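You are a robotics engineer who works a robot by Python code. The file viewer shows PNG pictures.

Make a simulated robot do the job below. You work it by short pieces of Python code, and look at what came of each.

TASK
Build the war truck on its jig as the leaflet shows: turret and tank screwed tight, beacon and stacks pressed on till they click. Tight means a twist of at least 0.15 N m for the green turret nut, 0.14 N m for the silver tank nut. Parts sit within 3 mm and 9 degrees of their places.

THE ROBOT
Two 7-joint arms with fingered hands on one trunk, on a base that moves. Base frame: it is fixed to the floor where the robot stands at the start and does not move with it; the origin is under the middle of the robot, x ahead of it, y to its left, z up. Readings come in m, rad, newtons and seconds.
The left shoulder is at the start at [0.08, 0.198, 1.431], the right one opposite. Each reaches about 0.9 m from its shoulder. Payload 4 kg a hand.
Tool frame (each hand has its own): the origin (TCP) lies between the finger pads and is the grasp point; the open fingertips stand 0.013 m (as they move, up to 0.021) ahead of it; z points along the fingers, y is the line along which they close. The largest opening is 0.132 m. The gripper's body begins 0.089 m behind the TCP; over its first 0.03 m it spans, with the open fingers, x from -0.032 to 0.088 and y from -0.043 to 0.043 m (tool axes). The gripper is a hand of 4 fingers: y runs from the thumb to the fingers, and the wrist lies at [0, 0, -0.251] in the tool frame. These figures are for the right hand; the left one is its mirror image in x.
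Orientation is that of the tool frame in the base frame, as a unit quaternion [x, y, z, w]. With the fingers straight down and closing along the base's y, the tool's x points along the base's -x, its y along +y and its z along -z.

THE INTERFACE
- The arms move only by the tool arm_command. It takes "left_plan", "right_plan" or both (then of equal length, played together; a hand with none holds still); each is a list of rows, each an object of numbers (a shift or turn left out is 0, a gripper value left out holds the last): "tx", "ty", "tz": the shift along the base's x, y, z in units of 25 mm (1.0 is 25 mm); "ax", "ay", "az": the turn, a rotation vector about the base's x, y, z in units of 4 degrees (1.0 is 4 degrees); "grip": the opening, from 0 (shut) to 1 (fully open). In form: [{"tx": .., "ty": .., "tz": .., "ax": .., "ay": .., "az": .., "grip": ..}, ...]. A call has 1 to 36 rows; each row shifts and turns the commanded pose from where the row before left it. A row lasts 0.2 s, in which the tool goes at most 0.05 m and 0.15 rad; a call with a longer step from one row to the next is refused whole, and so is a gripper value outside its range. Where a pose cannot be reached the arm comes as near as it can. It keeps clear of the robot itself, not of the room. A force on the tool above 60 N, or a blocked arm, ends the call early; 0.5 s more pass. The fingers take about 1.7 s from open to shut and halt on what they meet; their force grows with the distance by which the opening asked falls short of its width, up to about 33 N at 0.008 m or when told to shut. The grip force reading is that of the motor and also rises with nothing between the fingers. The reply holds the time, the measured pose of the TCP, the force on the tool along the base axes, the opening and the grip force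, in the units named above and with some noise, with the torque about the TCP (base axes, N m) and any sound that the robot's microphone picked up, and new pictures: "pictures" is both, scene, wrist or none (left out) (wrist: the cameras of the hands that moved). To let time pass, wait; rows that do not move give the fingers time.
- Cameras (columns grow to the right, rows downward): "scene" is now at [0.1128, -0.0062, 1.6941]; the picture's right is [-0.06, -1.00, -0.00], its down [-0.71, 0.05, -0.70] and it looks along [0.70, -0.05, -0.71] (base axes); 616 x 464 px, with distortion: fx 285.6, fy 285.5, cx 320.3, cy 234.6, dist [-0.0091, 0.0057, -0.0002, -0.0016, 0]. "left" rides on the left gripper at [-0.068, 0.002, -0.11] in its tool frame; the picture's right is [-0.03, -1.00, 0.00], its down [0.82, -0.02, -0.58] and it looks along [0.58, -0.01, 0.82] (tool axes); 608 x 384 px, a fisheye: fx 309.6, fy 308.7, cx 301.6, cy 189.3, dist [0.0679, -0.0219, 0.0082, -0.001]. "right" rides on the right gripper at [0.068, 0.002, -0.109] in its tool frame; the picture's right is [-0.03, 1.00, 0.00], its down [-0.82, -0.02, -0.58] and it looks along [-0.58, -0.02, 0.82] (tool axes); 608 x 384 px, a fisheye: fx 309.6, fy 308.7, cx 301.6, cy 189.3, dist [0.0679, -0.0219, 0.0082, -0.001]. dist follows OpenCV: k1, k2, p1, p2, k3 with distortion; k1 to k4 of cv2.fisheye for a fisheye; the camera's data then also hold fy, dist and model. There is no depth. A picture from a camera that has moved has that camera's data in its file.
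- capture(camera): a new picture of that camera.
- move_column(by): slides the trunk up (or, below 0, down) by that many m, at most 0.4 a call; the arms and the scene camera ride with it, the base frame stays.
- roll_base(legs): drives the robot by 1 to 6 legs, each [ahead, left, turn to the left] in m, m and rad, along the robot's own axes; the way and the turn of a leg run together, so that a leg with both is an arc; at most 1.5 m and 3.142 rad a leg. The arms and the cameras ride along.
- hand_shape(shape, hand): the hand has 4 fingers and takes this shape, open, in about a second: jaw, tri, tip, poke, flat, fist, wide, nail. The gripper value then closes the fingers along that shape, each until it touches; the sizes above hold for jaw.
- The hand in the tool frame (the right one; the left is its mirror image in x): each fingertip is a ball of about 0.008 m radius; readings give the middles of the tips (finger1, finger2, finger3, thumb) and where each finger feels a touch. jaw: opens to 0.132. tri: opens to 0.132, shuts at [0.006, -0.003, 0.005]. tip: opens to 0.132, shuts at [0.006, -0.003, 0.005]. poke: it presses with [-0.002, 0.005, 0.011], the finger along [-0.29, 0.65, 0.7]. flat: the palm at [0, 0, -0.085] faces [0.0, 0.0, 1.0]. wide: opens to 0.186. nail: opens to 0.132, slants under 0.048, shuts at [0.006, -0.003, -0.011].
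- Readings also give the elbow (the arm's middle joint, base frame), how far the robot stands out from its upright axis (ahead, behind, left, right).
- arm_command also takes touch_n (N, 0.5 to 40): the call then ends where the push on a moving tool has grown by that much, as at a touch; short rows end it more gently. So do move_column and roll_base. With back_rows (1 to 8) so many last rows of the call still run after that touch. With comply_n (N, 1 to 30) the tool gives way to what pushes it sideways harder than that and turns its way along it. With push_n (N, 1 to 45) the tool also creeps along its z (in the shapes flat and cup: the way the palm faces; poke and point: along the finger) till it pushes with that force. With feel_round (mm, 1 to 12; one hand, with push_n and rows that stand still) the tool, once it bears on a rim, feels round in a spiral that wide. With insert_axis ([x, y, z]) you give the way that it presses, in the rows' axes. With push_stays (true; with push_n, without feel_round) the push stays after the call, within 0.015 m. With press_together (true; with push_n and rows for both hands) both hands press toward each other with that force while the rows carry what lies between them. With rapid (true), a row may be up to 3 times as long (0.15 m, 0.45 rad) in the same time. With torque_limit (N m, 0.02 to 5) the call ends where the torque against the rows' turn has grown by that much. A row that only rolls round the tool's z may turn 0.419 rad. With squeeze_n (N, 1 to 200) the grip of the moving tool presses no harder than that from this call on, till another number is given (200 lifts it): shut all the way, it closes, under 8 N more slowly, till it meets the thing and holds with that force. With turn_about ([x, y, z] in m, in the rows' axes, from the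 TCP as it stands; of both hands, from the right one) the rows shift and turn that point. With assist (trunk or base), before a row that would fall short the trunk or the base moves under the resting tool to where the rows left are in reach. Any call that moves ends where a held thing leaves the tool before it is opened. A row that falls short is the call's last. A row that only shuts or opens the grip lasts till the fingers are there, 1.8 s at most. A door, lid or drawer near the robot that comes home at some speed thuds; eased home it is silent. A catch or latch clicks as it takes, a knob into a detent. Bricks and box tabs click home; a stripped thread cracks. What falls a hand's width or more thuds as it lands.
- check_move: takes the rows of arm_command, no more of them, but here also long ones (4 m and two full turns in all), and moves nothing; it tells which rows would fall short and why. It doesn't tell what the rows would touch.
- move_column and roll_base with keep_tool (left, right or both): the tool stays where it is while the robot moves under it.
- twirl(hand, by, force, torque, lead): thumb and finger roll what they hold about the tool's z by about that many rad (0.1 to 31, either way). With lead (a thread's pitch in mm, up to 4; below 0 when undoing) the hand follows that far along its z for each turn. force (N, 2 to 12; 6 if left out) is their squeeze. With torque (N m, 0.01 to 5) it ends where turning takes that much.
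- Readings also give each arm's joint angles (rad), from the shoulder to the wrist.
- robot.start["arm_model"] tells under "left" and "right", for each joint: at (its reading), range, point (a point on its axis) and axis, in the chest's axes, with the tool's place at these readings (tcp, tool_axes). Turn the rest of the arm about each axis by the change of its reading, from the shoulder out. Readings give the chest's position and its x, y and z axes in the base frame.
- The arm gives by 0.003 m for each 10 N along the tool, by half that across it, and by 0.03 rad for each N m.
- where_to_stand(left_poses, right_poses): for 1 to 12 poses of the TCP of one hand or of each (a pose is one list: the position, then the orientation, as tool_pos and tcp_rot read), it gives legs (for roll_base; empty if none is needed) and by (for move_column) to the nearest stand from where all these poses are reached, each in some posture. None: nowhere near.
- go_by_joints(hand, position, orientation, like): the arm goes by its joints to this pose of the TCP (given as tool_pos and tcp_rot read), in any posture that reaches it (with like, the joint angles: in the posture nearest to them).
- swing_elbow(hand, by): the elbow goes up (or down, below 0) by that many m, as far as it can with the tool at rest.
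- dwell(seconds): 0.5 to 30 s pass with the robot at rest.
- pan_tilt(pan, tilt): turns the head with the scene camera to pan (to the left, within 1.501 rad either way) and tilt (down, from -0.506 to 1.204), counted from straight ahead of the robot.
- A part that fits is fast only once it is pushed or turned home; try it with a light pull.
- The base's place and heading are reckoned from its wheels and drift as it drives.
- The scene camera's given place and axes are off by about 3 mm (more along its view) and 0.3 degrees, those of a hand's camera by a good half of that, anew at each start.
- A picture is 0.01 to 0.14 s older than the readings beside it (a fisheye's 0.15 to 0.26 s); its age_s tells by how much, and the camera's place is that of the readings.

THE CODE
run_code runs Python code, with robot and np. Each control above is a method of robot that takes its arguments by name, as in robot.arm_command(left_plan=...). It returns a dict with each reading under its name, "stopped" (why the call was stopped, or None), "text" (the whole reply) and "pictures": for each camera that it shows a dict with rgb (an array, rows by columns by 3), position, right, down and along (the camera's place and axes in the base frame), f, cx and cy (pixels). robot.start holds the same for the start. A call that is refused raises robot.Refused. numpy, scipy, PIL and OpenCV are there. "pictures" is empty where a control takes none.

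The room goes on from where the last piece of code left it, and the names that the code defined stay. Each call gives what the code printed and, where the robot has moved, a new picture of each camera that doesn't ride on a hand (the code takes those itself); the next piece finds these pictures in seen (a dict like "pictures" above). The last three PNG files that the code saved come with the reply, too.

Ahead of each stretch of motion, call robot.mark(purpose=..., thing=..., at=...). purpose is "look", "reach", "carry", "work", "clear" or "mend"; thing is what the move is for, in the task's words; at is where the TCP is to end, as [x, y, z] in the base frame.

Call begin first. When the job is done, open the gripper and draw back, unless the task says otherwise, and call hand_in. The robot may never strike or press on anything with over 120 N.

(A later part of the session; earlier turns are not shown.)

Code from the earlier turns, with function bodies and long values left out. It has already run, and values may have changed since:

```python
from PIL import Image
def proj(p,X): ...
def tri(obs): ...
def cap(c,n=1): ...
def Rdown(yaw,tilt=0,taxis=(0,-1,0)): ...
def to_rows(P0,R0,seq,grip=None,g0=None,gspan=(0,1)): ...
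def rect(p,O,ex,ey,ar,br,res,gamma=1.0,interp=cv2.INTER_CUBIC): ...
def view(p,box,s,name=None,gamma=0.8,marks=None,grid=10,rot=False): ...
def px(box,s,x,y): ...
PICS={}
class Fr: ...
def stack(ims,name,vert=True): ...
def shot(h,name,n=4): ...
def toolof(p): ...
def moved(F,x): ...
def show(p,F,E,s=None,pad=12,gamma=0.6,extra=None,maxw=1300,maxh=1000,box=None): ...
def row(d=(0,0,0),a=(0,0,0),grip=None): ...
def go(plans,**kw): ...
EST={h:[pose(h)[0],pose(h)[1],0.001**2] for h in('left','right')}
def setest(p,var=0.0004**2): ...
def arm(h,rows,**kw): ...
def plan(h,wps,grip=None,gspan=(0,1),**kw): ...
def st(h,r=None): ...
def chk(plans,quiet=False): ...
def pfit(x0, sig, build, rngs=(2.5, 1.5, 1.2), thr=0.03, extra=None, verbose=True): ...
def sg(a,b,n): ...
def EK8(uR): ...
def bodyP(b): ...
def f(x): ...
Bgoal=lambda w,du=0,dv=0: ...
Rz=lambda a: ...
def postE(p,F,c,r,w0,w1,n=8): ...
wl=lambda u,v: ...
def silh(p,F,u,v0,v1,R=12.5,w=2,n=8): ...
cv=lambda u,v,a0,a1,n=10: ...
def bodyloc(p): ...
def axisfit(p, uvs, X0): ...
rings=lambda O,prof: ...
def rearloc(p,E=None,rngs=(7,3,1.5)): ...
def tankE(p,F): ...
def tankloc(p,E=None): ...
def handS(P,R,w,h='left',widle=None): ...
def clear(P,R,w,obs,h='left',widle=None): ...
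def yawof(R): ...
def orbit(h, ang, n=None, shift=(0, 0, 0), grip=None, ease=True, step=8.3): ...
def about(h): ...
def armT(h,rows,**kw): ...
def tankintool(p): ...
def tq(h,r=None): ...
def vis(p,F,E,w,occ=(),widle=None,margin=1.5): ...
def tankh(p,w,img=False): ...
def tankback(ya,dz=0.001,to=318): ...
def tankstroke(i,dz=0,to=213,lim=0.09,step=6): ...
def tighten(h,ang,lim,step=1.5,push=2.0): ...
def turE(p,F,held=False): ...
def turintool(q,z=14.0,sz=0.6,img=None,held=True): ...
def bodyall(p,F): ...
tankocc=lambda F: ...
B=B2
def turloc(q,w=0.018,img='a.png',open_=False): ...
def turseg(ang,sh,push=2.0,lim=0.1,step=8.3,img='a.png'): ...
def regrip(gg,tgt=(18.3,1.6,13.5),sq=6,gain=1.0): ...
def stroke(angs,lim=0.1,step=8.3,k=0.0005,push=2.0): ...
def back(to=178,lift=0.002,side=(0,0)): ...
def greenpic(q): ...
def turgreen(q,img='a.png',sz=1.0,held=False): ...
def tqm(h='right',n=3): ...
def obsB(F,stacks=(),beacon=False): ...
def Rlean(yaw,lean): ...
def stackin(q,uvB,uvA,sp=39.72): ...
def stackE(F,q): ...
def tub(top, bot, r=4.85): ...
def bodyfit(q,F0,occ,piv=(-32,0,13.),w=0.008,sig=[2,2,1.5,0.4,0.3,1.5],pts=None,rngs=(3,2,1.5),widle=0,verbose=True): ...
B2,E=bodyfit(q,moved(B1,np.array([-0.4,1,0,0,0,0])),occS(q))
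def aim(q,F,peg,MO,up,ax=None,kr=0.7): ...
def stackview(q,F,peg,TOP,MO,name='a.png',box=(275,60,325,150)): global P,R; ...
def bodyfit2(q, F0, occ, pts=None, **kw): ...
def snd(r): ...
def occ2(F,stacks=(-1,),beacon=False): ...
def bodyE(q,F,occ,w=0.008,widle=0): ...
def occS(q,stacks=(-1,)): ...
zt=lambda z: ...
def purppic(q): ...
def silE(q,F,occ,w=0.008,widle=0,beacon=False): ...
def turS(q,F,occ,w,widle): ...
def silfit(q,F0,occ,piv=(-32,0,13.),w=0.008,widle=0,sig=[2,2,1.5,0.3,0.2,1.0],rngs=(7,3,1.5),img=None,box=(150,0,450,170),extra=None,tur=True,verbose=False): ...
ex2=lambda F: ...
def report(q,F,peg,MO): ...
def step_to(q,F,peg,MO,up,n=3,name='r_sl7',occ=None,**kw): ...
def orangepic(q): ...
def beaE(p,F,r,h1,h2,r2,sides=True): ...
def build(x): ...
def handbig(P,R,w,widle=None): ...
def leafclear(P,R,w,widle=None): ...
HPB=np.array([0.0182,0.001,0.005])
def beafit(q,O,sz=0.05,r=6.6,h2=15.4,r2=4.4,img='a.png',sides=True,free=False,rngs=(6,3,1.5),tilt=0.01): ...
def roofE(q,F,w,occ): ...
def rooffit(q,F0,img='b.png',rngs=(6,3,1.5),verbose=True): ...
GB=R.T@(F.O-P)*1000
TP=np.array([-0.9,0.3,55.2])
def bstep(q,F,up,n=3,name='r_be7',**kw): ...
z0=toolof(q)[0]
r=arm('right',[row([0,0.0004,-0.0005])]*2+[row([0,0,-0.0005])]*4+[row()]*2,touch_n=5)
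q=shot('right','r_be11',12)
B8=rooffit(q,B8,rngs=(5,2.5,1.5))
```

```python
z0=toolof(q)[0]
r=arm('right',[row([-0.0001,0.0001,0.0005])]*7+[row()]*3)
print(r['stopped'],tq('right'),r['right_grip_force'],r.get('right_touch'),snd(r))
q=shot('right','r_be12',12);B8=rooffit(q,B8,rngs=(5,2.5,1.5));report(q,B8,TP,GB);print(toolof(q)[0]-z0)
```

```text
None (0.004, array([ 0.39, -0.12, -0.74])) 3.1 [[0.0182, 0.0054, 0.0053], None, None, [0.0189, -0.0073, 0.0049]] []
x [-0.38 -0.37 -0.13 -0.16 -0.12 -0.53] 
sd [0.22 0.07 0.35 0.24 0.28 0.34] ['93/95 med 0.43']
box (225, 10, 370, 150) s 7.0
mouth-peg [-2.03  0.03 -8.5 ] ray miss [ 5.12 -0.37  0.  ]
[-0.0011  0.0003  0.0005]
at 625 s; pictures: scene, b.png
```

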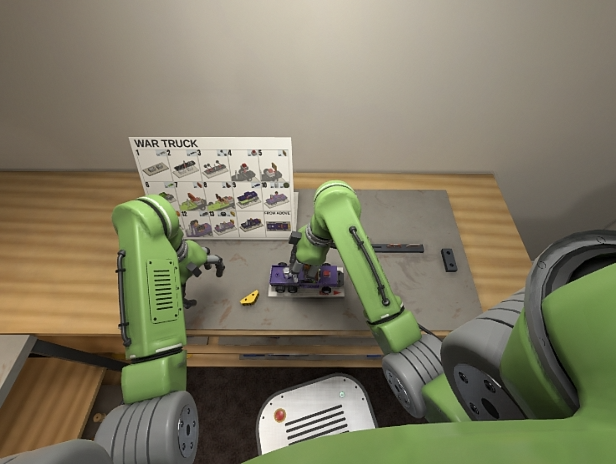

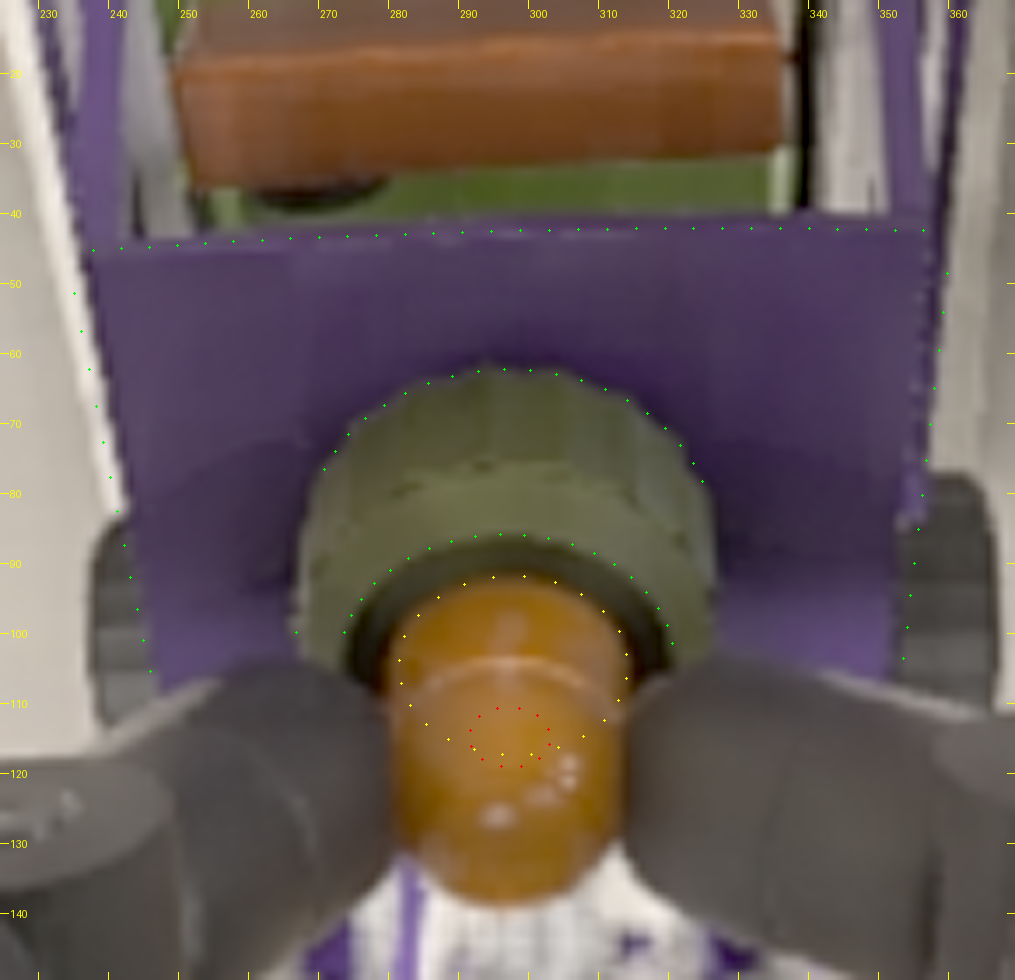

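```python
X=np.array([[0.736,-0.372,0.833],[0.736,-0.433,0.833]]);c=[]
for k,p in PICS.items():
    if 'hand' in p:
        for i in range(2):
            d=X[i]-p['position'];uv=proj(p,X[i:i+1])[0]
            if d@p['along']>0 and 15<uv[0]<593 and 15<uv[1]<350 and np.linalg.norm(d)<0.28: c.append((i,round(float(np.linalg.norm(d)),3),k,uv.round().tolist(),p['position'].round(2).tolist()))
c.sort();print(*c,sep='\n')
```

```text
(0, 0.147, 'r_r2', [185.0, 118.0], [0.68, -0.3, 0.95])
(0, 0.148, 'r_r3', [188.0, 116.0], [0.68, -0.3, 0.95])
(0, 0.167, 'r_r1', [207.0, 97.0], [0.68, -0.29, 0.97])
(0, 0.171, 'r_r4', [214.0, 93.0], [0.68, -0.3, 0.98])
(0, 0.221, 'r_sk2', [558.0, 143.0], [0.67, -0.53, 0.97])
(0, 0.221, 'r_sk3', [559.0, 144.0], [0.67, -0.53, 0.97])
(0, 0.225, 'r_en4', [134.0, 296.0], [0.55, -0.45, 0.94])
(0, 0.226, 'r_sk1', [556.0, 135.0], [0.67, -0.53, 0.98])
(0, 0.235, 'r_sl2', [536.0, 196.0], [0.63, -0.53, 0.97])
(0, 0.235, 'r_sl3', [540.0, 196.0], [0.63, -0.53, 0.97])
(0, 0.235, 'r_sl4', [540.0, 197.0], [0.63, -0.53, 0.97])
(0, 0.238, 'r_sl1', [534.0, 190.0], [0.63, -0.53, 0.98])
(0, 0.247, 'r_en3', [155.0, 252.0], [0.55, -0.45, 0.98])
(0, 0.257, 'r_en2', [506.0, 236.0], [0.54, -0.45, 0.98])
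(0, 0.276, 'r_en1', [419.0, 231.0], [0.6, -0.22, 1.02])
(1, 0.182, 'r_sk2', [479.0, 136.0], [0.67, -0.53, 0.97])
(1, 0.183, 'r_sk3', [481.0, 137.0], [0.67, -0.53, 0.97])
(1, 0.186, 'r_r2', [92.0, 115.0], [0.68, -0.3, 0.95])
(1, 0.187, 'r_r3', [95.0, 113.0], [0.68, -0.3, 0.95])
(1, 0.188, 'r_sk1', [479.0, 127.0], [0.67, -0.53, 0.98])
(1, 0.199, 'r_sl2', [460.0, 195.0], [0.63, -0.53, 0.97])
(1, 0.199, 'r_sl3', [464.0, 196.0], [0.63, -0.53, 0.97])
(1, 0.199, 'r_sl4', [464.0, 196.0], [0.63, -0.53, 0.97])
(1, 0.203, 'r_sl1', [460.0, 189.0], [0.63, -0.53, 0.98])
(1, 0.205, 'r_r1', [121.0, 94.0], [0.68, -0.29, 0.97])
(1, 0.206, 'r_r4', [126.0, 92.0], [0.68, -0.3, 0.98])
(1, 0.212, 'r_en4', [61.0, 237.0], [0.55, -0.45, 0.94])
(1, 0.235, 'r_en3', [93.0, 197.0], [0.55, -0.45, 0.98])
(1, 0.245, 'r_en2', [432.0, 263.0], [0.54, -0.45, 0.98])
(1, 0.251, 'r_k1', [26.0, 85.0], [0.92, -0.41, 1.0])
at 625 s; pictures: none, as the robot has not moved
```

```python
stack([view(PICS['r_r4'],(70,50,280,140),6,None,0.6),view(PICS['r_sk1'],(430,80,600,170),6,None,0.6)],'a.png')
stack([view(PICS['r_en3'],(50,150,200,300),5,None,0.6),view(PICS['r_en1'],(360,180,510,330),5,None,0.6)],'b.png',vert=False)
stack([view(PICS['r_t2'],(205,20,305,130),6,None,0.5),view(PICS['r_sk10'],(160,45,300,115),6,None,0.5)],'c.png',vert=False)
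```

```text
at 625 s; pictures: a.png, b.png, c.png
```

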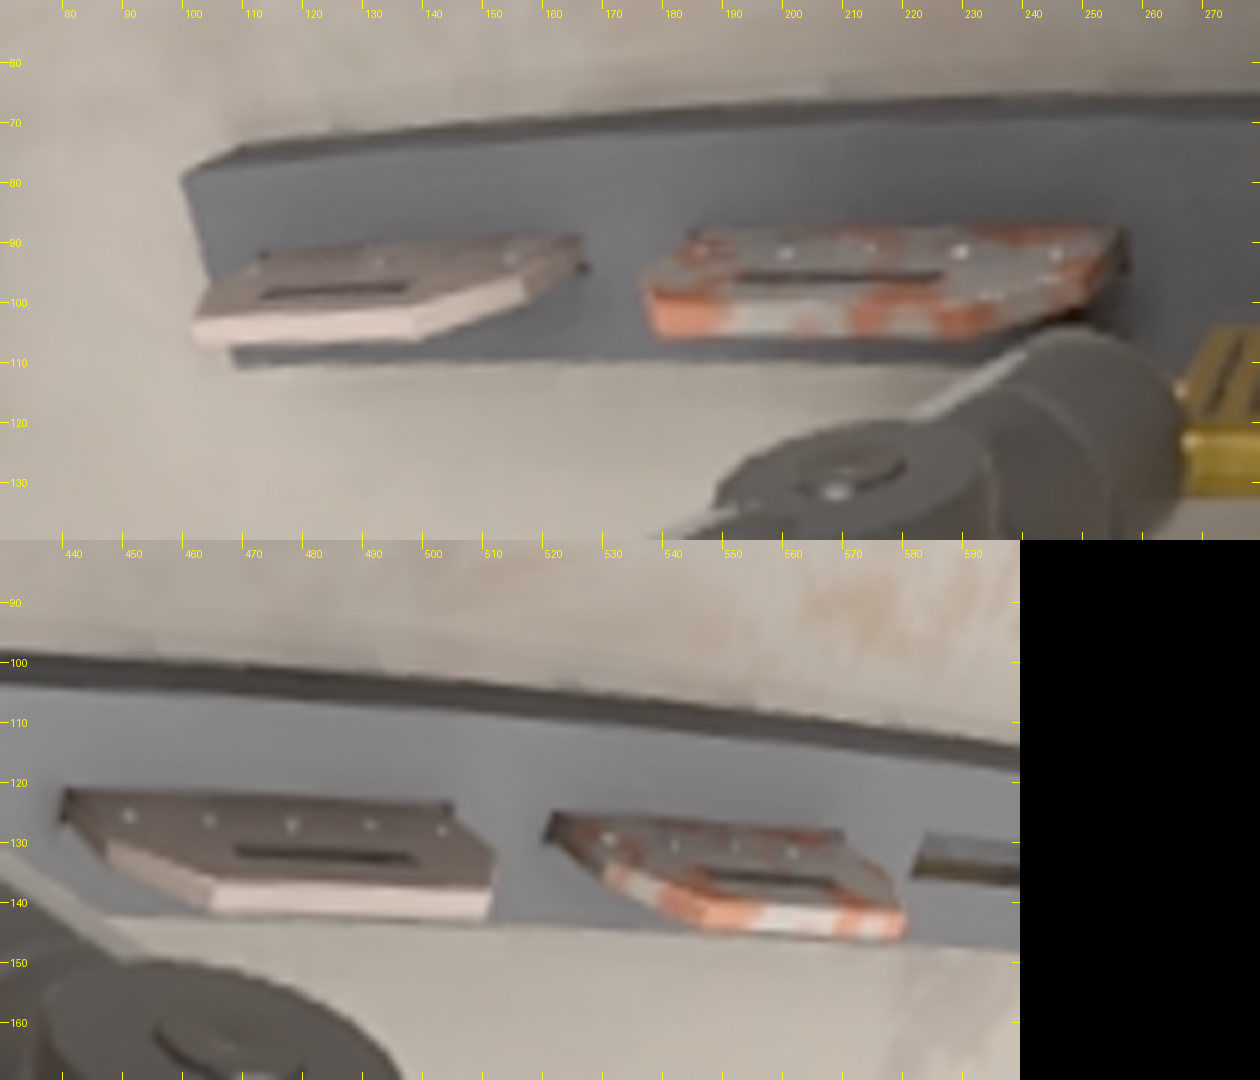

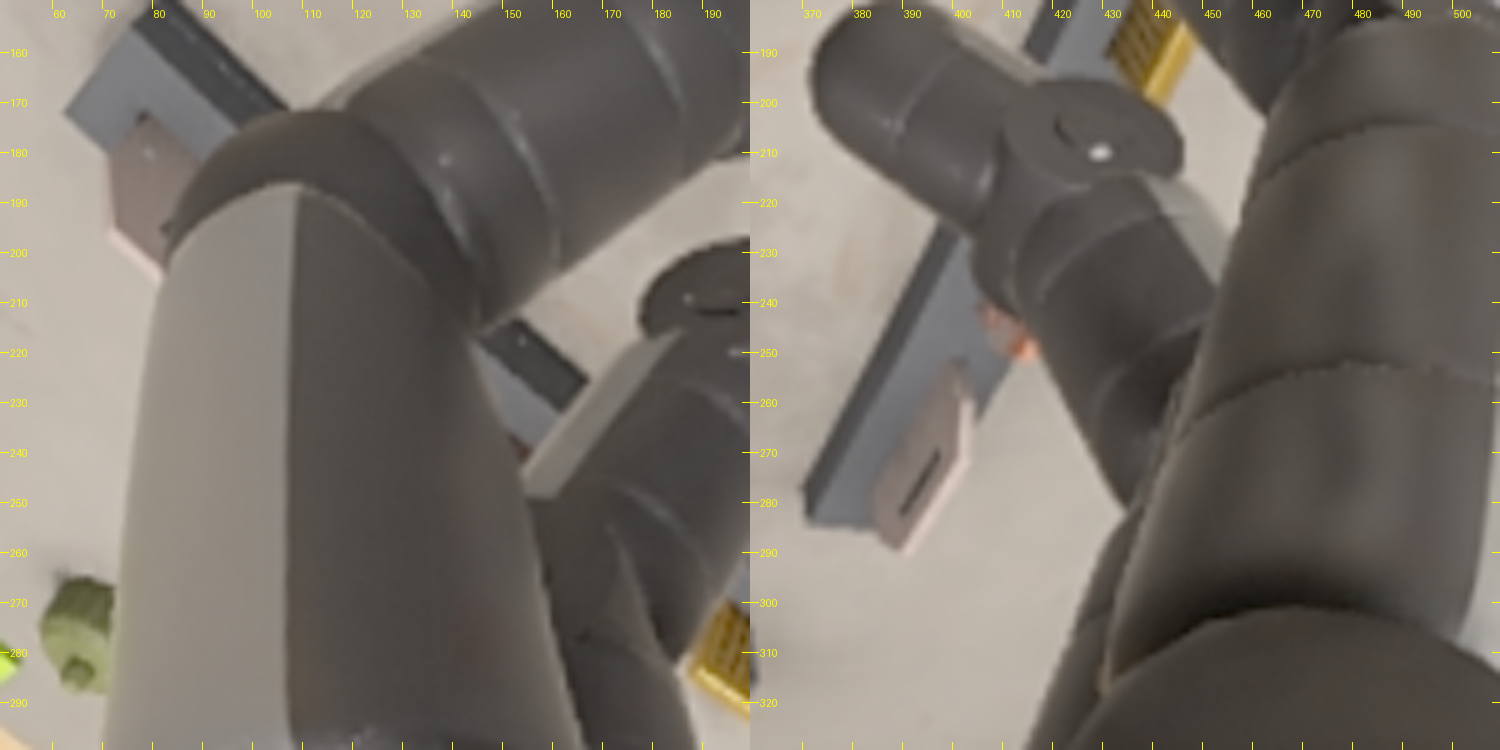

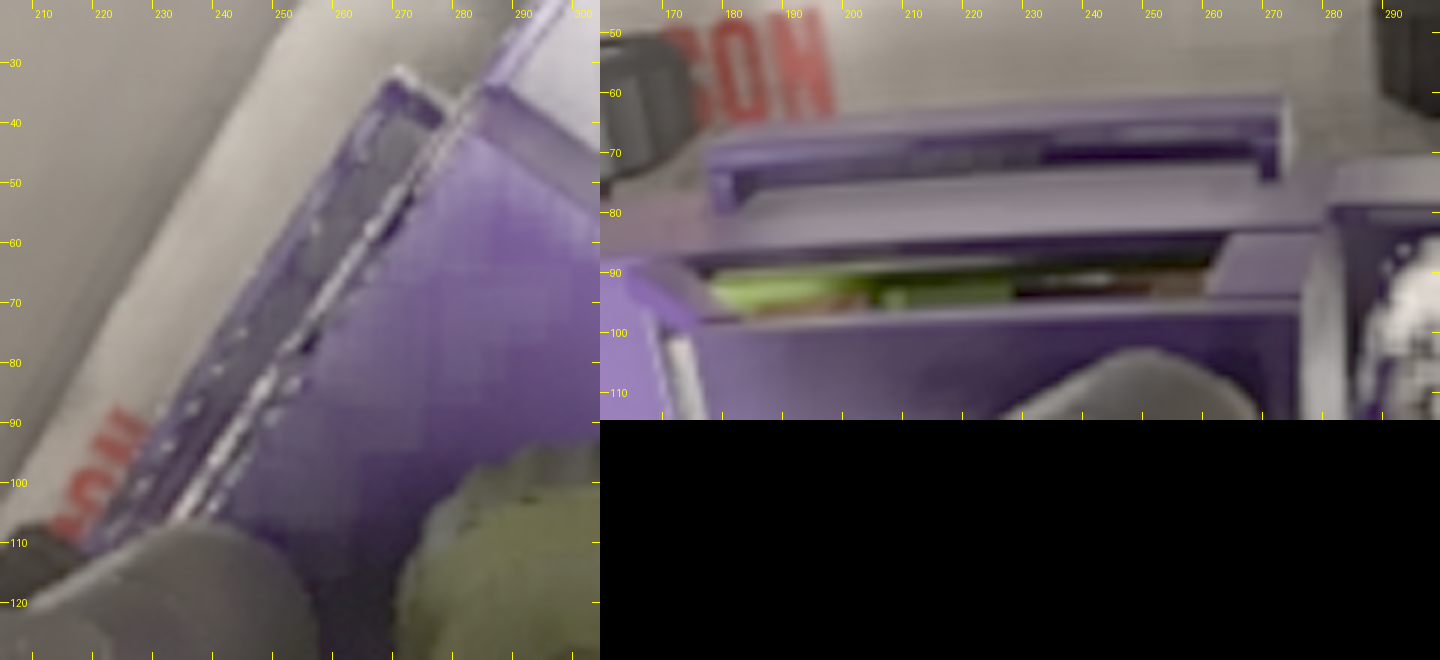

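```python
pr,ps1,pe1=PICS['r_r4'],PICS['r_sk1'],PICS['r_en1']
A_=lambda x,y:px((70,50),6,x,y);B_=lambda x,y:px((430,80),6,x,y)
print(tri([(pr,*A_(193,322)),(ps1,*B_(213,342))]),tri([(pr,*A_(412,318)),(ps1,*B_(495,350))]),tri([(pr,*A_(578,240)),(ps1,*B_(452,265))]),tri([(pr,*A_(522,284)),(ps1,*B_(497,310))]))
def plE(p,F,L,t,a,b,hv,wedge=True):
    # origin: middle of the top face; u along the plate, v across, w up; hv: visible height
    c=F.l(p['position']);s=np.sign(c[1]);vn,vf=s*t/2,-s*t/2;h=L/2;E=[sg((-h+a+1,vn,0),(h-a-1,vn,0),12),sg((-h+a+1,vf,0),(h-a-1,vf,0),12)]
    for g in(1,-1):
        E+=[sg((g*(h-a+0.7),vn,-0.7*b/a),(g*(h-0.7),vn,-b+0.7*b/a),6),sg((g*h,vn,-b-1),(g*h,vn,-hv+1),5)]
        if g*c[0]>h: E+=[sg((g*(h-a+0.7),vf,-0.7*b/a),(g*(h-0.7),vf,-b+0.7*b/a),6),sg((g*h,vf,-b-1),(g*h,vf,-hv+1),4)]
        E+=[sg((g*(h-a),-t/2+.5,0),(g*(h-a),t/2-.5,0),3)]
    E+=[sg((-h+2,vn,-hv),(h-2,vn,-hv),12)]
    return np.vstack(E)
def build(x):
    out=[]
    for i,p in enumerate((pr,ps1)):
        for j in range(2):
            F0=Fr(np.array([0.7365,-0.4335+0.060*j,0.8416]),90.8)
            F=moved(F0,np.array([x[5+3*i]+j*x[11],x[6+3*i]+j*x[12],x[7+3*i],0,0,x[13]]));out.append((p,F,plE(p,F0,*x[:5])))
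    return out
x0=[45,3,7.5,8,18,0,0,0,0,0,0,0,0,0]
def drawb(bl,name,s=7):
    ims=[]
    for p,F,E in bl: ims.append(show(p,F,E,s=s,pad=8))
    stack([ims[0],ims[1]],'t1.png',vert=False);stack([ims[2],ims[3]],'t2.png',vert=False);stack([Image.open('t1.png'),Image.open('t2.png')],name)
x=pfit(x0,[2,0.5,2,2,2,3,3,1,3,3,1,2,2,2],build,rngs=(3,2,1.2),thr=0.02)
drawb(build(x),'a.png')
```

```text
(array([ 0.7386, -0.446 ,  0.8427]), array([0.0007, 0.0007])) (array([ 0.7374, -0.4154,  0.8432]), array([0.0011, 0.0011])) (array([ 0.7366, -0.4087,  0.8243]), array([0.0008, 0.0008])) (array([ 0.7374, -0.409 ,  0.8339]), array([0.0011, 0.0011]))
x [44.83  2.72  6.68  9.27 20.87 -0.47 -1.07  0.2   1.79  0.17  0.11 -0.13 -0.54  0.97] 
sd [0.39 0.08 0.21 0.47 0.31 0.73 0.29 0.75 0.61 0.36 0.76 0.35 0.08 0.16] ['53/74 med 0.35', '74/74 med 0.24', '55/74 med 0.50', '74/74 med 0.15']
box (90, 76, 171, 110) s 7.0
box (168, 79, 264, 113) s 7.0
box (430, 107, 519, 145) s 7.0
box (512, 116, 588, 153) s 7.0
at 625 s; pictures: t1.png, t2.png, a.png
```

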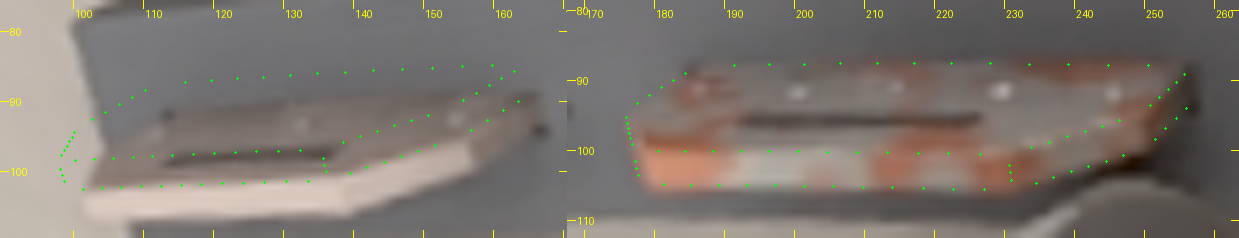

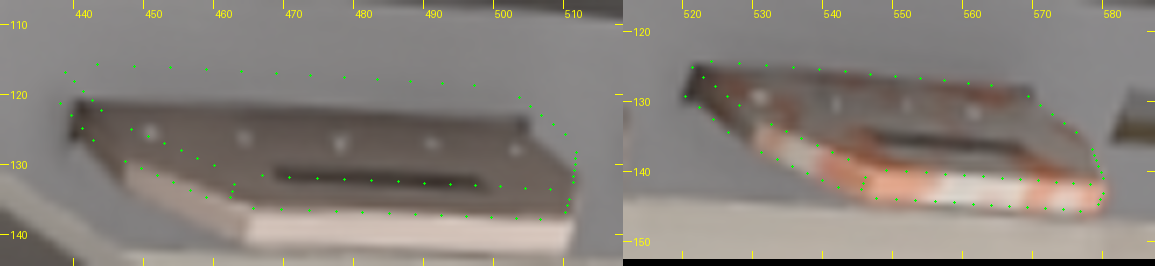

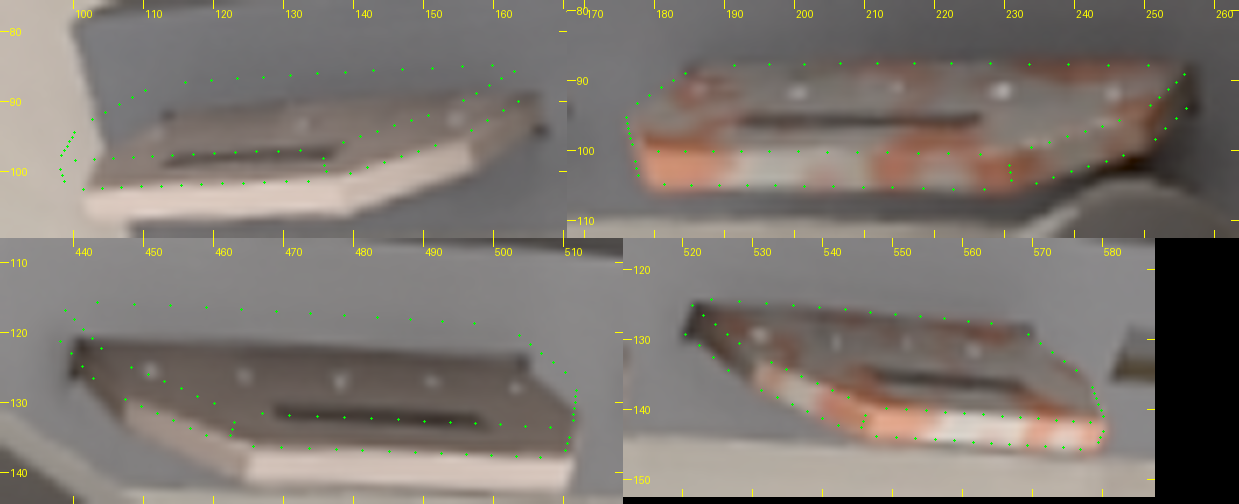

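```python
def build(x):
    out=[]
    for i,p in enumerate((pr,ps1)):
        for j in range(2):
            F0=Fr(np.array([0.7400-0.0026*j,-0.4315+0.0585*j,0.8425]),92.5)
            F=moved(F0,np.array([x[5+3*i]+j*x[11],x[6+3*i]+j*x[12],x[7+3*i],0,0,x[13]]));out.append((p,F,plE(p,F0,*x[:5])))
    return out
x=pfit([45,2.8,6.7,9.3,19.5,0,0,0,0.5,1,0,0,0,0],[2,0.5,2,2,2,3,3,1,3,3,1,2,2,2],build,rngs=(2.5,1.5,1.2),thr=0.02)
drawb(build(x),'a.png');PLF=[b[1] for b in build(x)];print([f.O for f in PLF])
th=np.radians(26)
a=rect(PICS['l_ax4'],np.array([0.752,0.2,0.815]),np.array([0,-1.,0]),np.array([np.sin(th),0,np.cos(th)]),np.array([-0.06,0.04]),np.array([0,0.11]),0.00013,0.7)
b_=rect(PICS['l_b1b'],np.array([0.752,0.2,0.815]),np.array([0,-1.,0]),np.array([np.sin(th),0,np.cos(th)]),np.array([-0.06,0.04]),np.array([0,0.11]),0.00013,0.7)
stack([Image.fromarray(a),Image.fromarray(b_)],'b.png',vert=False)
view(PICS['r_k1'],(0,20,90,130),9,'c.png',0.6)
```

```text
x [43.7   2.83  6.7   9.5  20.55  0.15  0.14  0.43  1.2   1.06 -0.45 -0.11 -0.41 -0.38] 
sd [0.34 0.07 0.17 0.39 0.24 0.72 0.26 0.71 0.55 0.37 0.72 0.32 0.06 0.13] ['74/74 med 0.17', '74/74 med 0.19', '74/74 med 0.17', '74/74 med 0.18']
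box (93, 80, 173, 114) s 7.0
box (169, 79, 264, 113) s 7.0
box (432, 112, 519, 150) s 7.0
box (513, 116, 587, 153) s 7.0
[array([ 0.7399, -0.4314,  0.8429]), array([ 0.7377, -0.373 ,  0.8429]), array([ 0.7389, -0.4303,  0.842 ]), array([ 0.7367, -0.3719,  0.842 ])]
at 625 s; pictures: a.png, b.png, c.png
```

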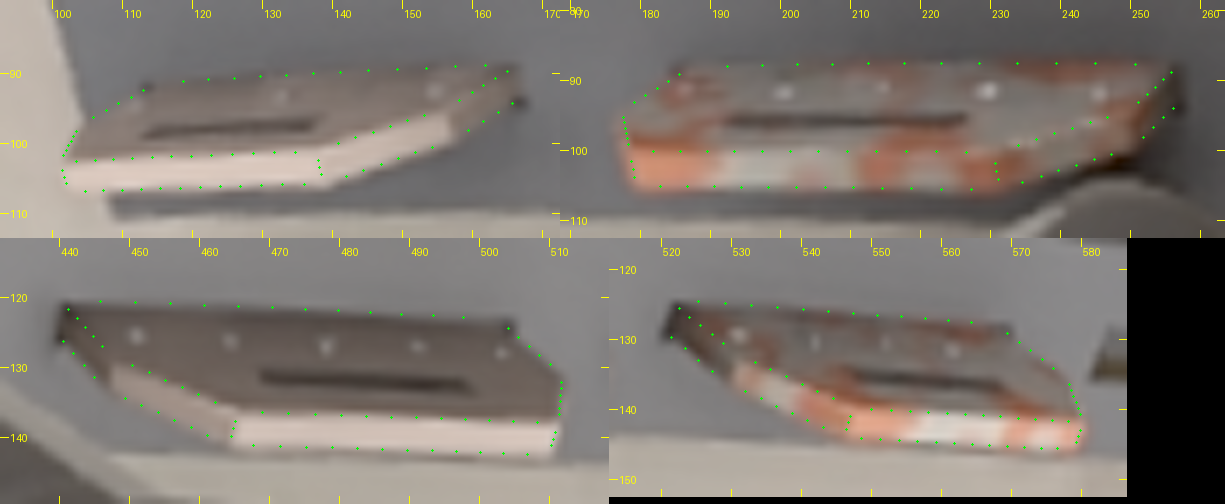

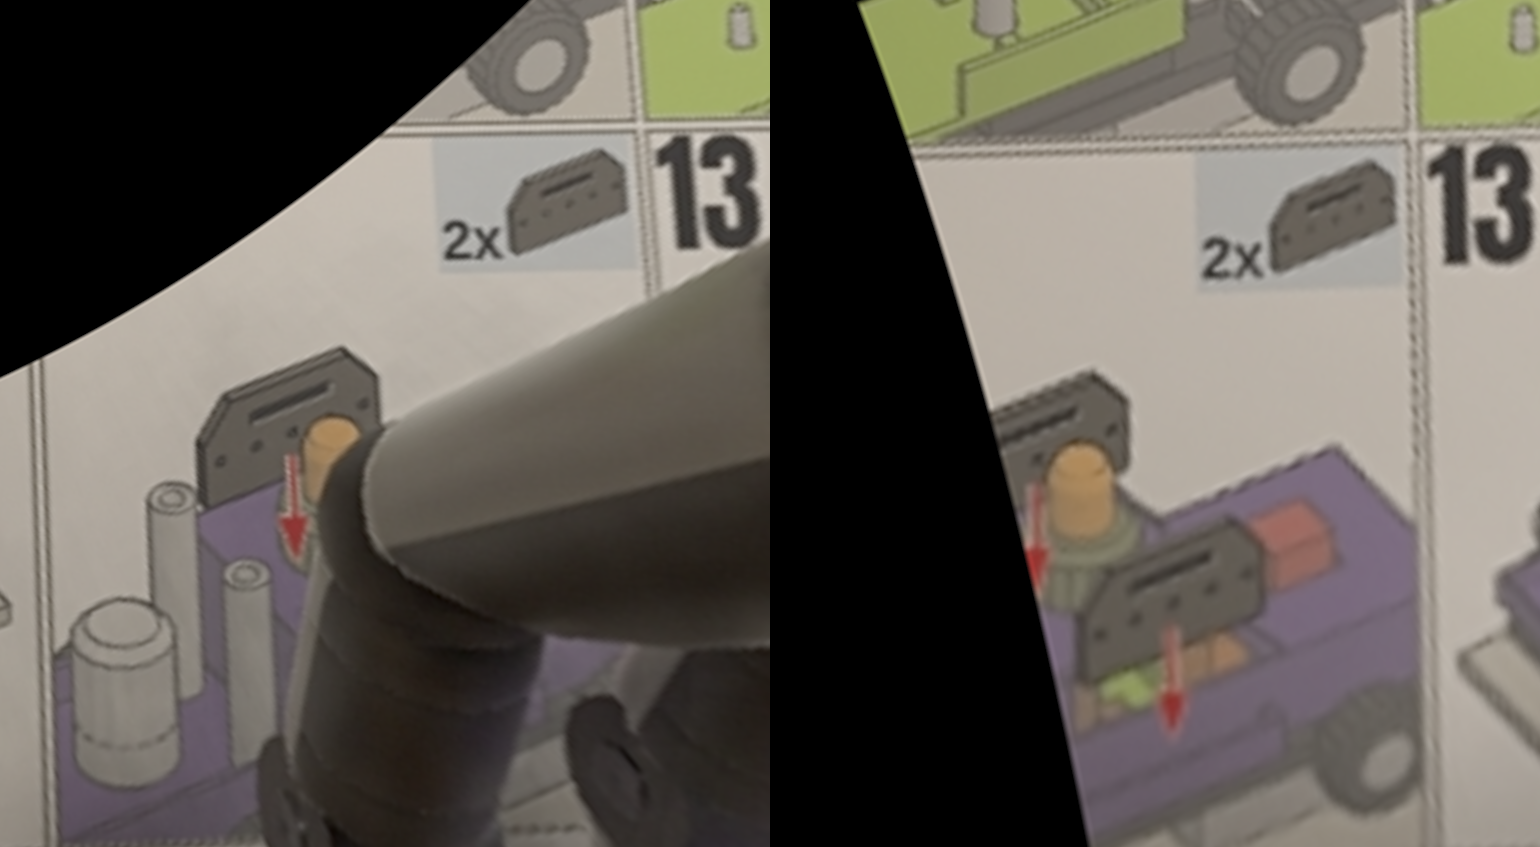

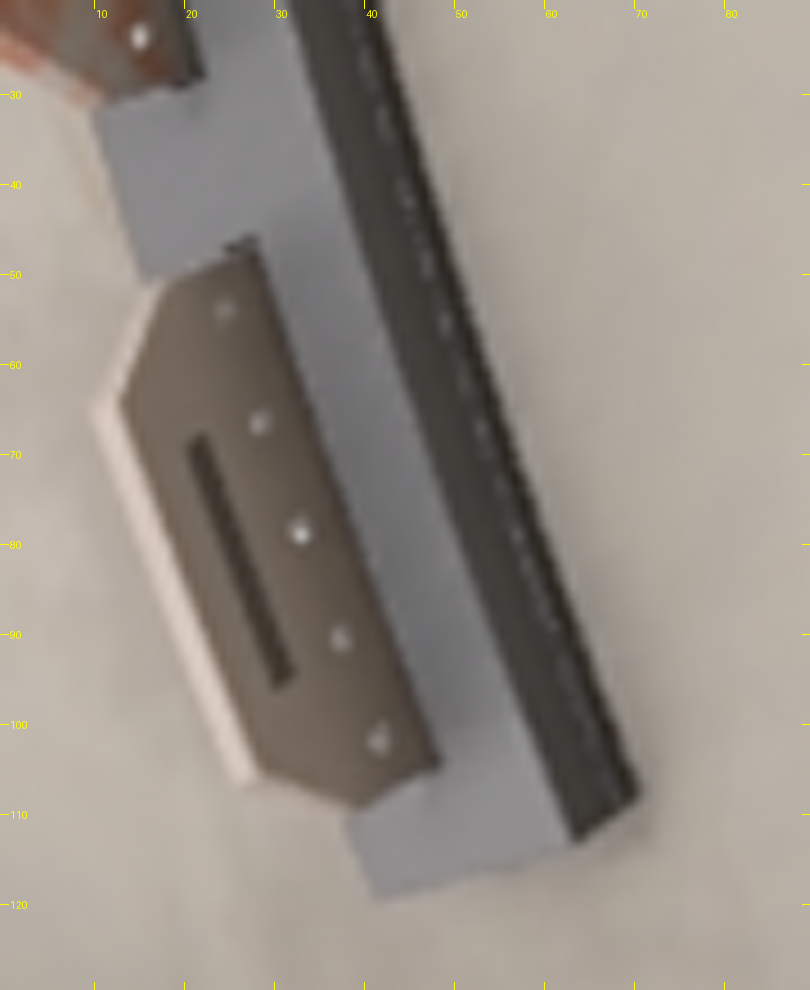

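```python
stack([view(PICS['r_sk9'],(160,50,290,105),9,None,0.45),view(PICS['r_sl7'],(165,0,295,40),9,None,0.45),view(PICS['r_t0'],(255,15,385,70),9,None,0.55)],'a.png')
X=[];
for k in['l_b1','l_b2','l_b3','l_b4','l_b5','l_b6','l_t1','l_t5','l_t10','l_t15','r_n3','r_n5']:
    p=PICS[k];print(k,B.l(p['position']).round(0),proj(p,B.w(np.array([[5,-28,8.],[5,28,8.]]))).round(0).tolist())
```

```text
l_b1 [-318.   44.  188.] [[180.0, 318.0], [228.0, 326.0]]
l_b2 [-293.   49.   98.] [[146.0, 382.0], [206.0, 394.0]]
l_b3 [-293.   49.   98.] [[146.0, 382.0], [205.0, 394.0]]
l_b4 [ 71.   4. 181.] [[349.0, 113.0], [255.0, 106.0]]
l_b5 [ 67.   3. 145.] [[358.0, 131.0], [243.0, 125.0]]
l_b6 [ 69.   3. 132.] [[363.0, 147.0], [240.0, 140.0]]
l_t1 [-346.  -56.  148.] [[320.0, -464.0], [222.0, -461.0]]
l_t5 [  0.   1. 151.] [[371.0, -13.0], [239.0, -23.0]]
l_t10 [-13.  33. 151.] [[426.0, 58.0], [340.0, -31.0]]
l_t15 [ -5.  21. 148.] [[413.0, 19.0], [293.0, -37.0]]
r_n3 [311. 247.  81.] [[670.0, 294.0], [633.0, 316.0]]
r_n5 [ 20.  45. 170.] [[330.0, 128.0], [292.0, 34.0]]
at 625 s; pictures: a.png
```

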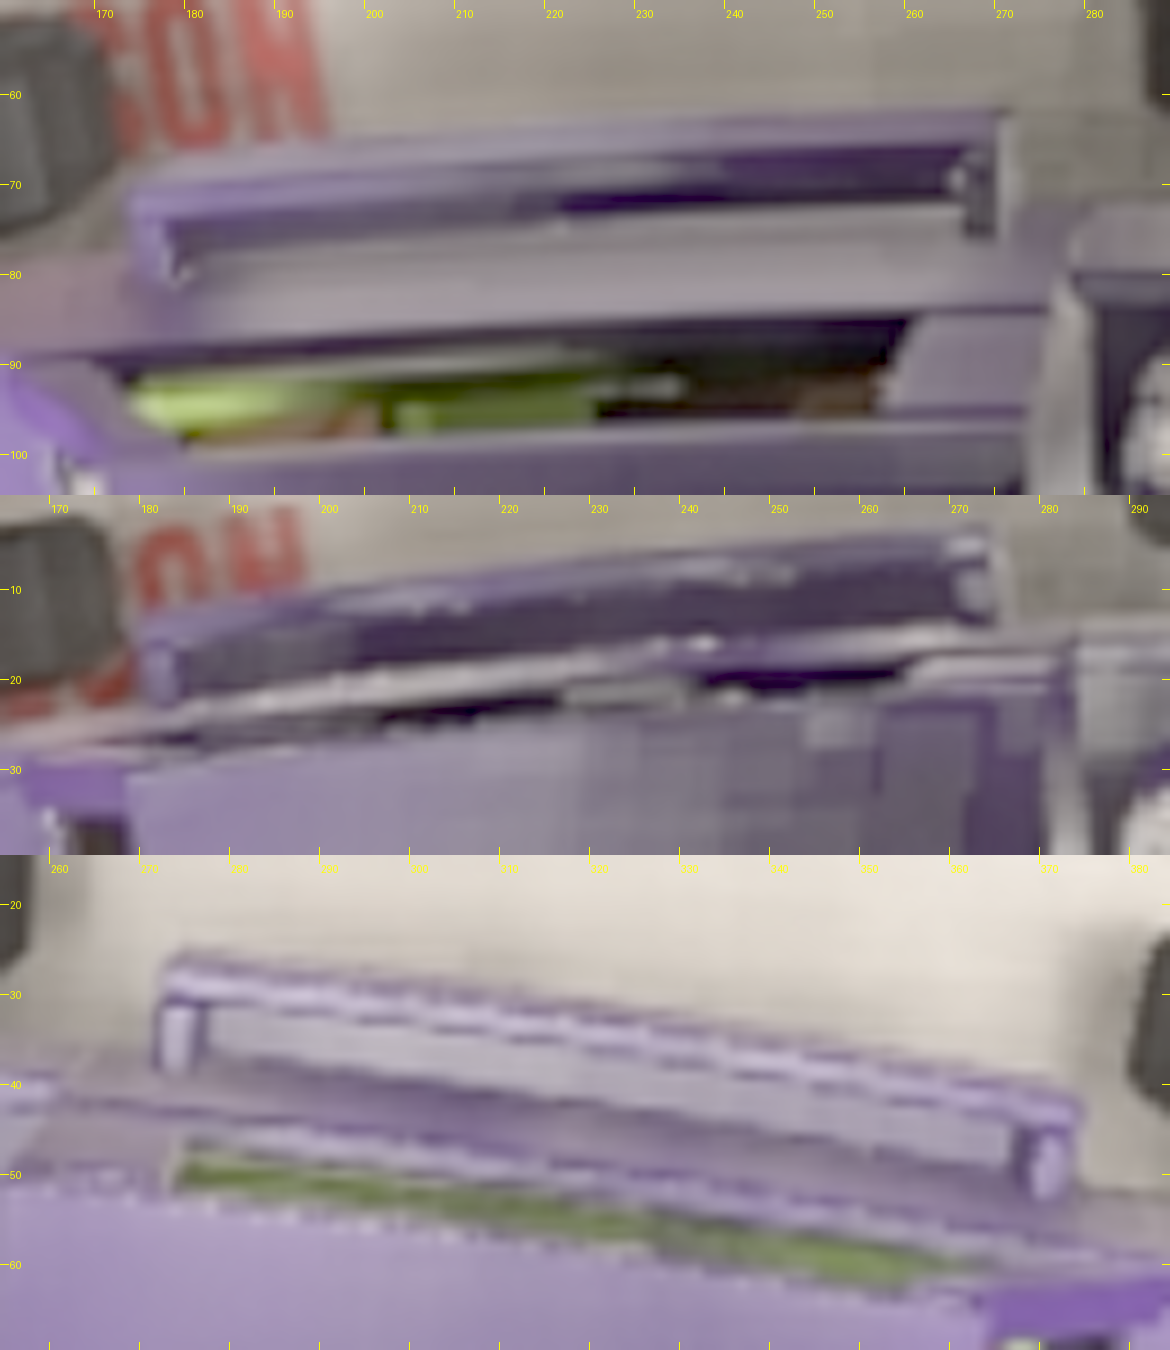

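```python
q=PICS['r_be12'];setest(q);P,R=toolof(q)
PL2=Fr(np.array([0.7394,-0.4308,0.8425]),92.1);PL1=Fr(np.array([0.7372,-0.3724,0.8425]),92.1)
Rk=Rdown(182.1);Pk=PL2.w(-1.2,0,-10.3)-Rk@np.array([0.019,0.0008,0.005]);Pp=Pk+[0,0,0.016]
Rn=Rlean(180,17);print(Rn[:,2])
Pn=B2.w(5.1,-33.5,20.5)-Rn@HPB
wps=[(P+[0,0,0.022],R),(np.array([0.685,-0.25,0.945]),Rlean(130,-9)),(Pp+[0,0.005,0.04],Rk),(Pp,Rk)]
rows=plan('right',wps,grip=0.0465/0.132,gspan=(0.25,1),slow_start=0.04,slow_end=0.04,blend=0.012)
print(len(rows),chk({'right':rows}))
more=[(Pk,Rk),(Pk+[0,0,0.05],Rk),(np.array([0.675,-0.25,0.93]),Rk),(Pn+[-0.005,0,0.07],Rn),(Pn,Rn)]
def big(P0,R0,wps):
    return to_rows(P0,R0,wps)
t=robot.check_move(right_plan=big(P,R,wps+more))['text'];print(t[:900])
```

```text
[ 0.2924 -0.     -0.9563]
CHECK: right hand would fall short: row 12, 13, 14, 15 (row 12: joint 6, 7 at its end (1 is at the shoulder); short by 0.026 m and 0.122 rad; another posture of the arm reaches the last pose; with assist the robot looks for a place from which the rows are in reach)
17 right hand would fall short: row 12, 13, 14, 15 (row 12: joint 6, 7 at its end (1 is at the shoulder); short by 0.026 m and 0.122 rad; another posture of the arm reaches the last pose; with assist the robot looks for a place from which the rows are in reach)
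right hand would fall short: row 3, 4, 5, 6, 7, 8 (row 3: joint 6, 7 at its end (1 is at the shoulder); short by 0.091 m and 0.454 rad; another posture of the arm reaches the last pose; with assist the robot looks for a place from which the rows are in reach)
right fingertips at the last pose, as now bent (base frame): [[0.581, -0.141, 0.877], [0.547, -0.132, 0.866], [0.547, -0.12, 0.866], [0.582, -0.115, 0.877]]
at 625 s; pictures: scene
```

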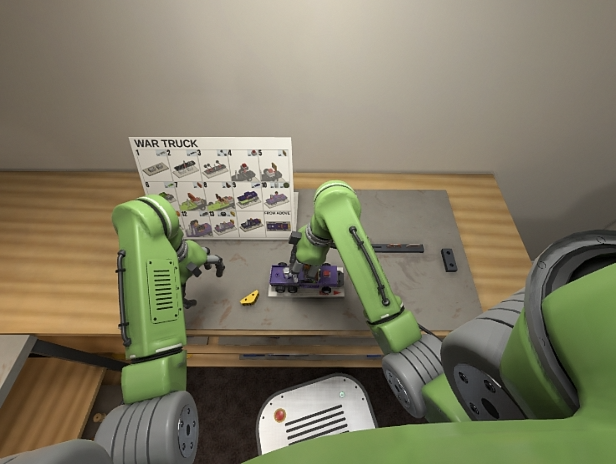

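```python
Rk=Rdown(2.1);GP=np.array([0.019,0.0008,0.005])
Pk=PL1.w(1.2,0,-10.3)-Rk@GP;Pp=Pk+[0,0,0.016]
Rf=Rlean(0,17);Pf=B2.w(5.1,33.5,20.5)-Rf@HPB
wps=[(P+[0,0,0.022],R),(np.array([0.69,-0.24,0.945]),Rlean(50,-9)),(Pp+[0,0.005,0.04],Rk),(Pp,Rk)]
rows=plan('right',wps,grip=0.0465/0.132,gspan=(0.25,1),slow_start=0.04,slow_end=0.04,blend=0.012)
print(len(rows),chk({'right':rows}))
more=[(Pk,Rk),(Pk+[0,0,0.05],Rk),(Pf+[0.005,0,0.05],Rf),(Pf,Rf),(Pf+[0.02,0,0.05],Rf),(Pp,Rk),(np.array([0.70,-0.3,0.93]),Rdown(60)),(np.array([0.66,-0.22,0.95]),Rdown(120)),(Pn+[-0.005,0,0.08],Rn),(Pn,Rn),(Pn+[-0.012,0,0.0],Rn)]
t=robot.check_move(right_plan=big(P,R,wps+more))['text'];print(t[:900])
for nm,(a,b) in dict(far=(Pf,Rf),near=(Pn,Rn)).items():
    o=obsB(B2,(-1,1),True);o['cablow']=(B2,(-24.8,-25.87,0),(32,25.87,19.5));o['cab']=(B2,(-24.5,-24.8,0),(22,24.8,37.2))
    for s in(1,-1):
        o['pocket%d'%s]=(B2,(-19.6,min(s*25,s*31.9),-2),(29.8,max(s*25,s*31.9),8))
        for u in(49.5,-40.2): o['wheel%d%d'%(s,u)]=(B2,'cv',(u,-5.8),12.5,(min(s*29.5,s*40),max(s*29.5,s*40)))
    print(nm,{k:v for k,v in clear(a,b,0.042,o,'right',0.0).items() if v<8},leafclear(a,b,0.046))
```

```text
16 every row is in reach
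every row is in reach
right fingertips at the last pose, as now bent (base frame): [[0.569, -0.141, 0.877], [0.535, -0.132, 0.866], [0.535, -0.12, 0.866], [0.57, -0.115, 0.877]]
far {'cab': 0.5, 'bed': 3.0, 'hood': 0.2, 'stack+1': 7.4, 'cablow': -0.4, 'pocket1': 5.1} (np.float64(79.8), np.float64(46.5), np.float64(43.6))
near {'cab': 1.3, 'bed': 3.5, 'hood': -0.5, 'stack-1': 7.4, 'cablow': -0.4, 'pocket-1': 4.4} (np.float64(176.2), np.float64(45.8), np.float64(44.4))
at 625 s; pictures: scene
```

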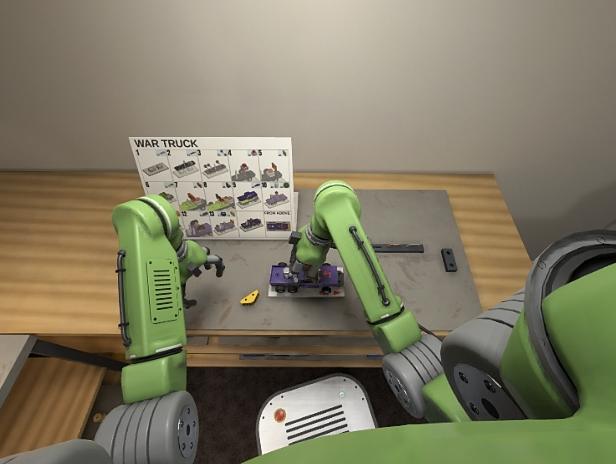

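```python
robot.mark(purpose='clear',thing='beacon',at=[float(v) for v in P+[0,0,0.022]])
r=arm('right',[row(grip=0.022/0.132),row(grip=0.022/0.132)]);print(tq('right'),r.get('right_touch'),snd(r),r['right_fingertips'])
if not r.get('right_touch'):
    P,R,_=EST['right']
    rows=plan('right',[(P+[0,0,0.024],R)]+wps[1:],grip=0.0465/0.132,gspan=(0.25,1),slow_start=0.04,slow_end=0.04,blend=0.01)
    robot.mark(purpose='reach',thing='armour plate',at=[float(v) for v in Pp])
    r=go({'right':rows+[row()]*2});st('right');print(snd(r))
    q=shot('right','r_pl1',10);view(q,(130,40,430,200),4,'a.png',0.65,marks=[(PL1.w(np.array([[-22,0,-9.5],[22,0,-9.5],[15.3,0,0],[-15.3,0,0]])),(255,0,0))])
    s=cap('scene',10);PICS['s_14']=s;view(s,(260,245,360,305),12,'b.png')
```

```text
(0.007, array([0.21, 0.08, 0.1 ])) None [] [[0.0179, 0.0189, 0.0043], [-0.0183, 0.0198, 0.0041], [-0.0181, -0.0188, 0.0048], [0.0187, -0.0193, 0.0054]]
t 629.9 right [ 0.7557 -0.3711  0.853 ] est [ 0.7558 -0.3712  0.8531] yaw 1.9 F [0.3, -1.2, 0.8] M [-0.01, 0.0, 0.02] w 0.0457 gf 0.1 ['stops so far: 1'] []
[]
at 630 s; pictures: scene, a.png, b.png
```

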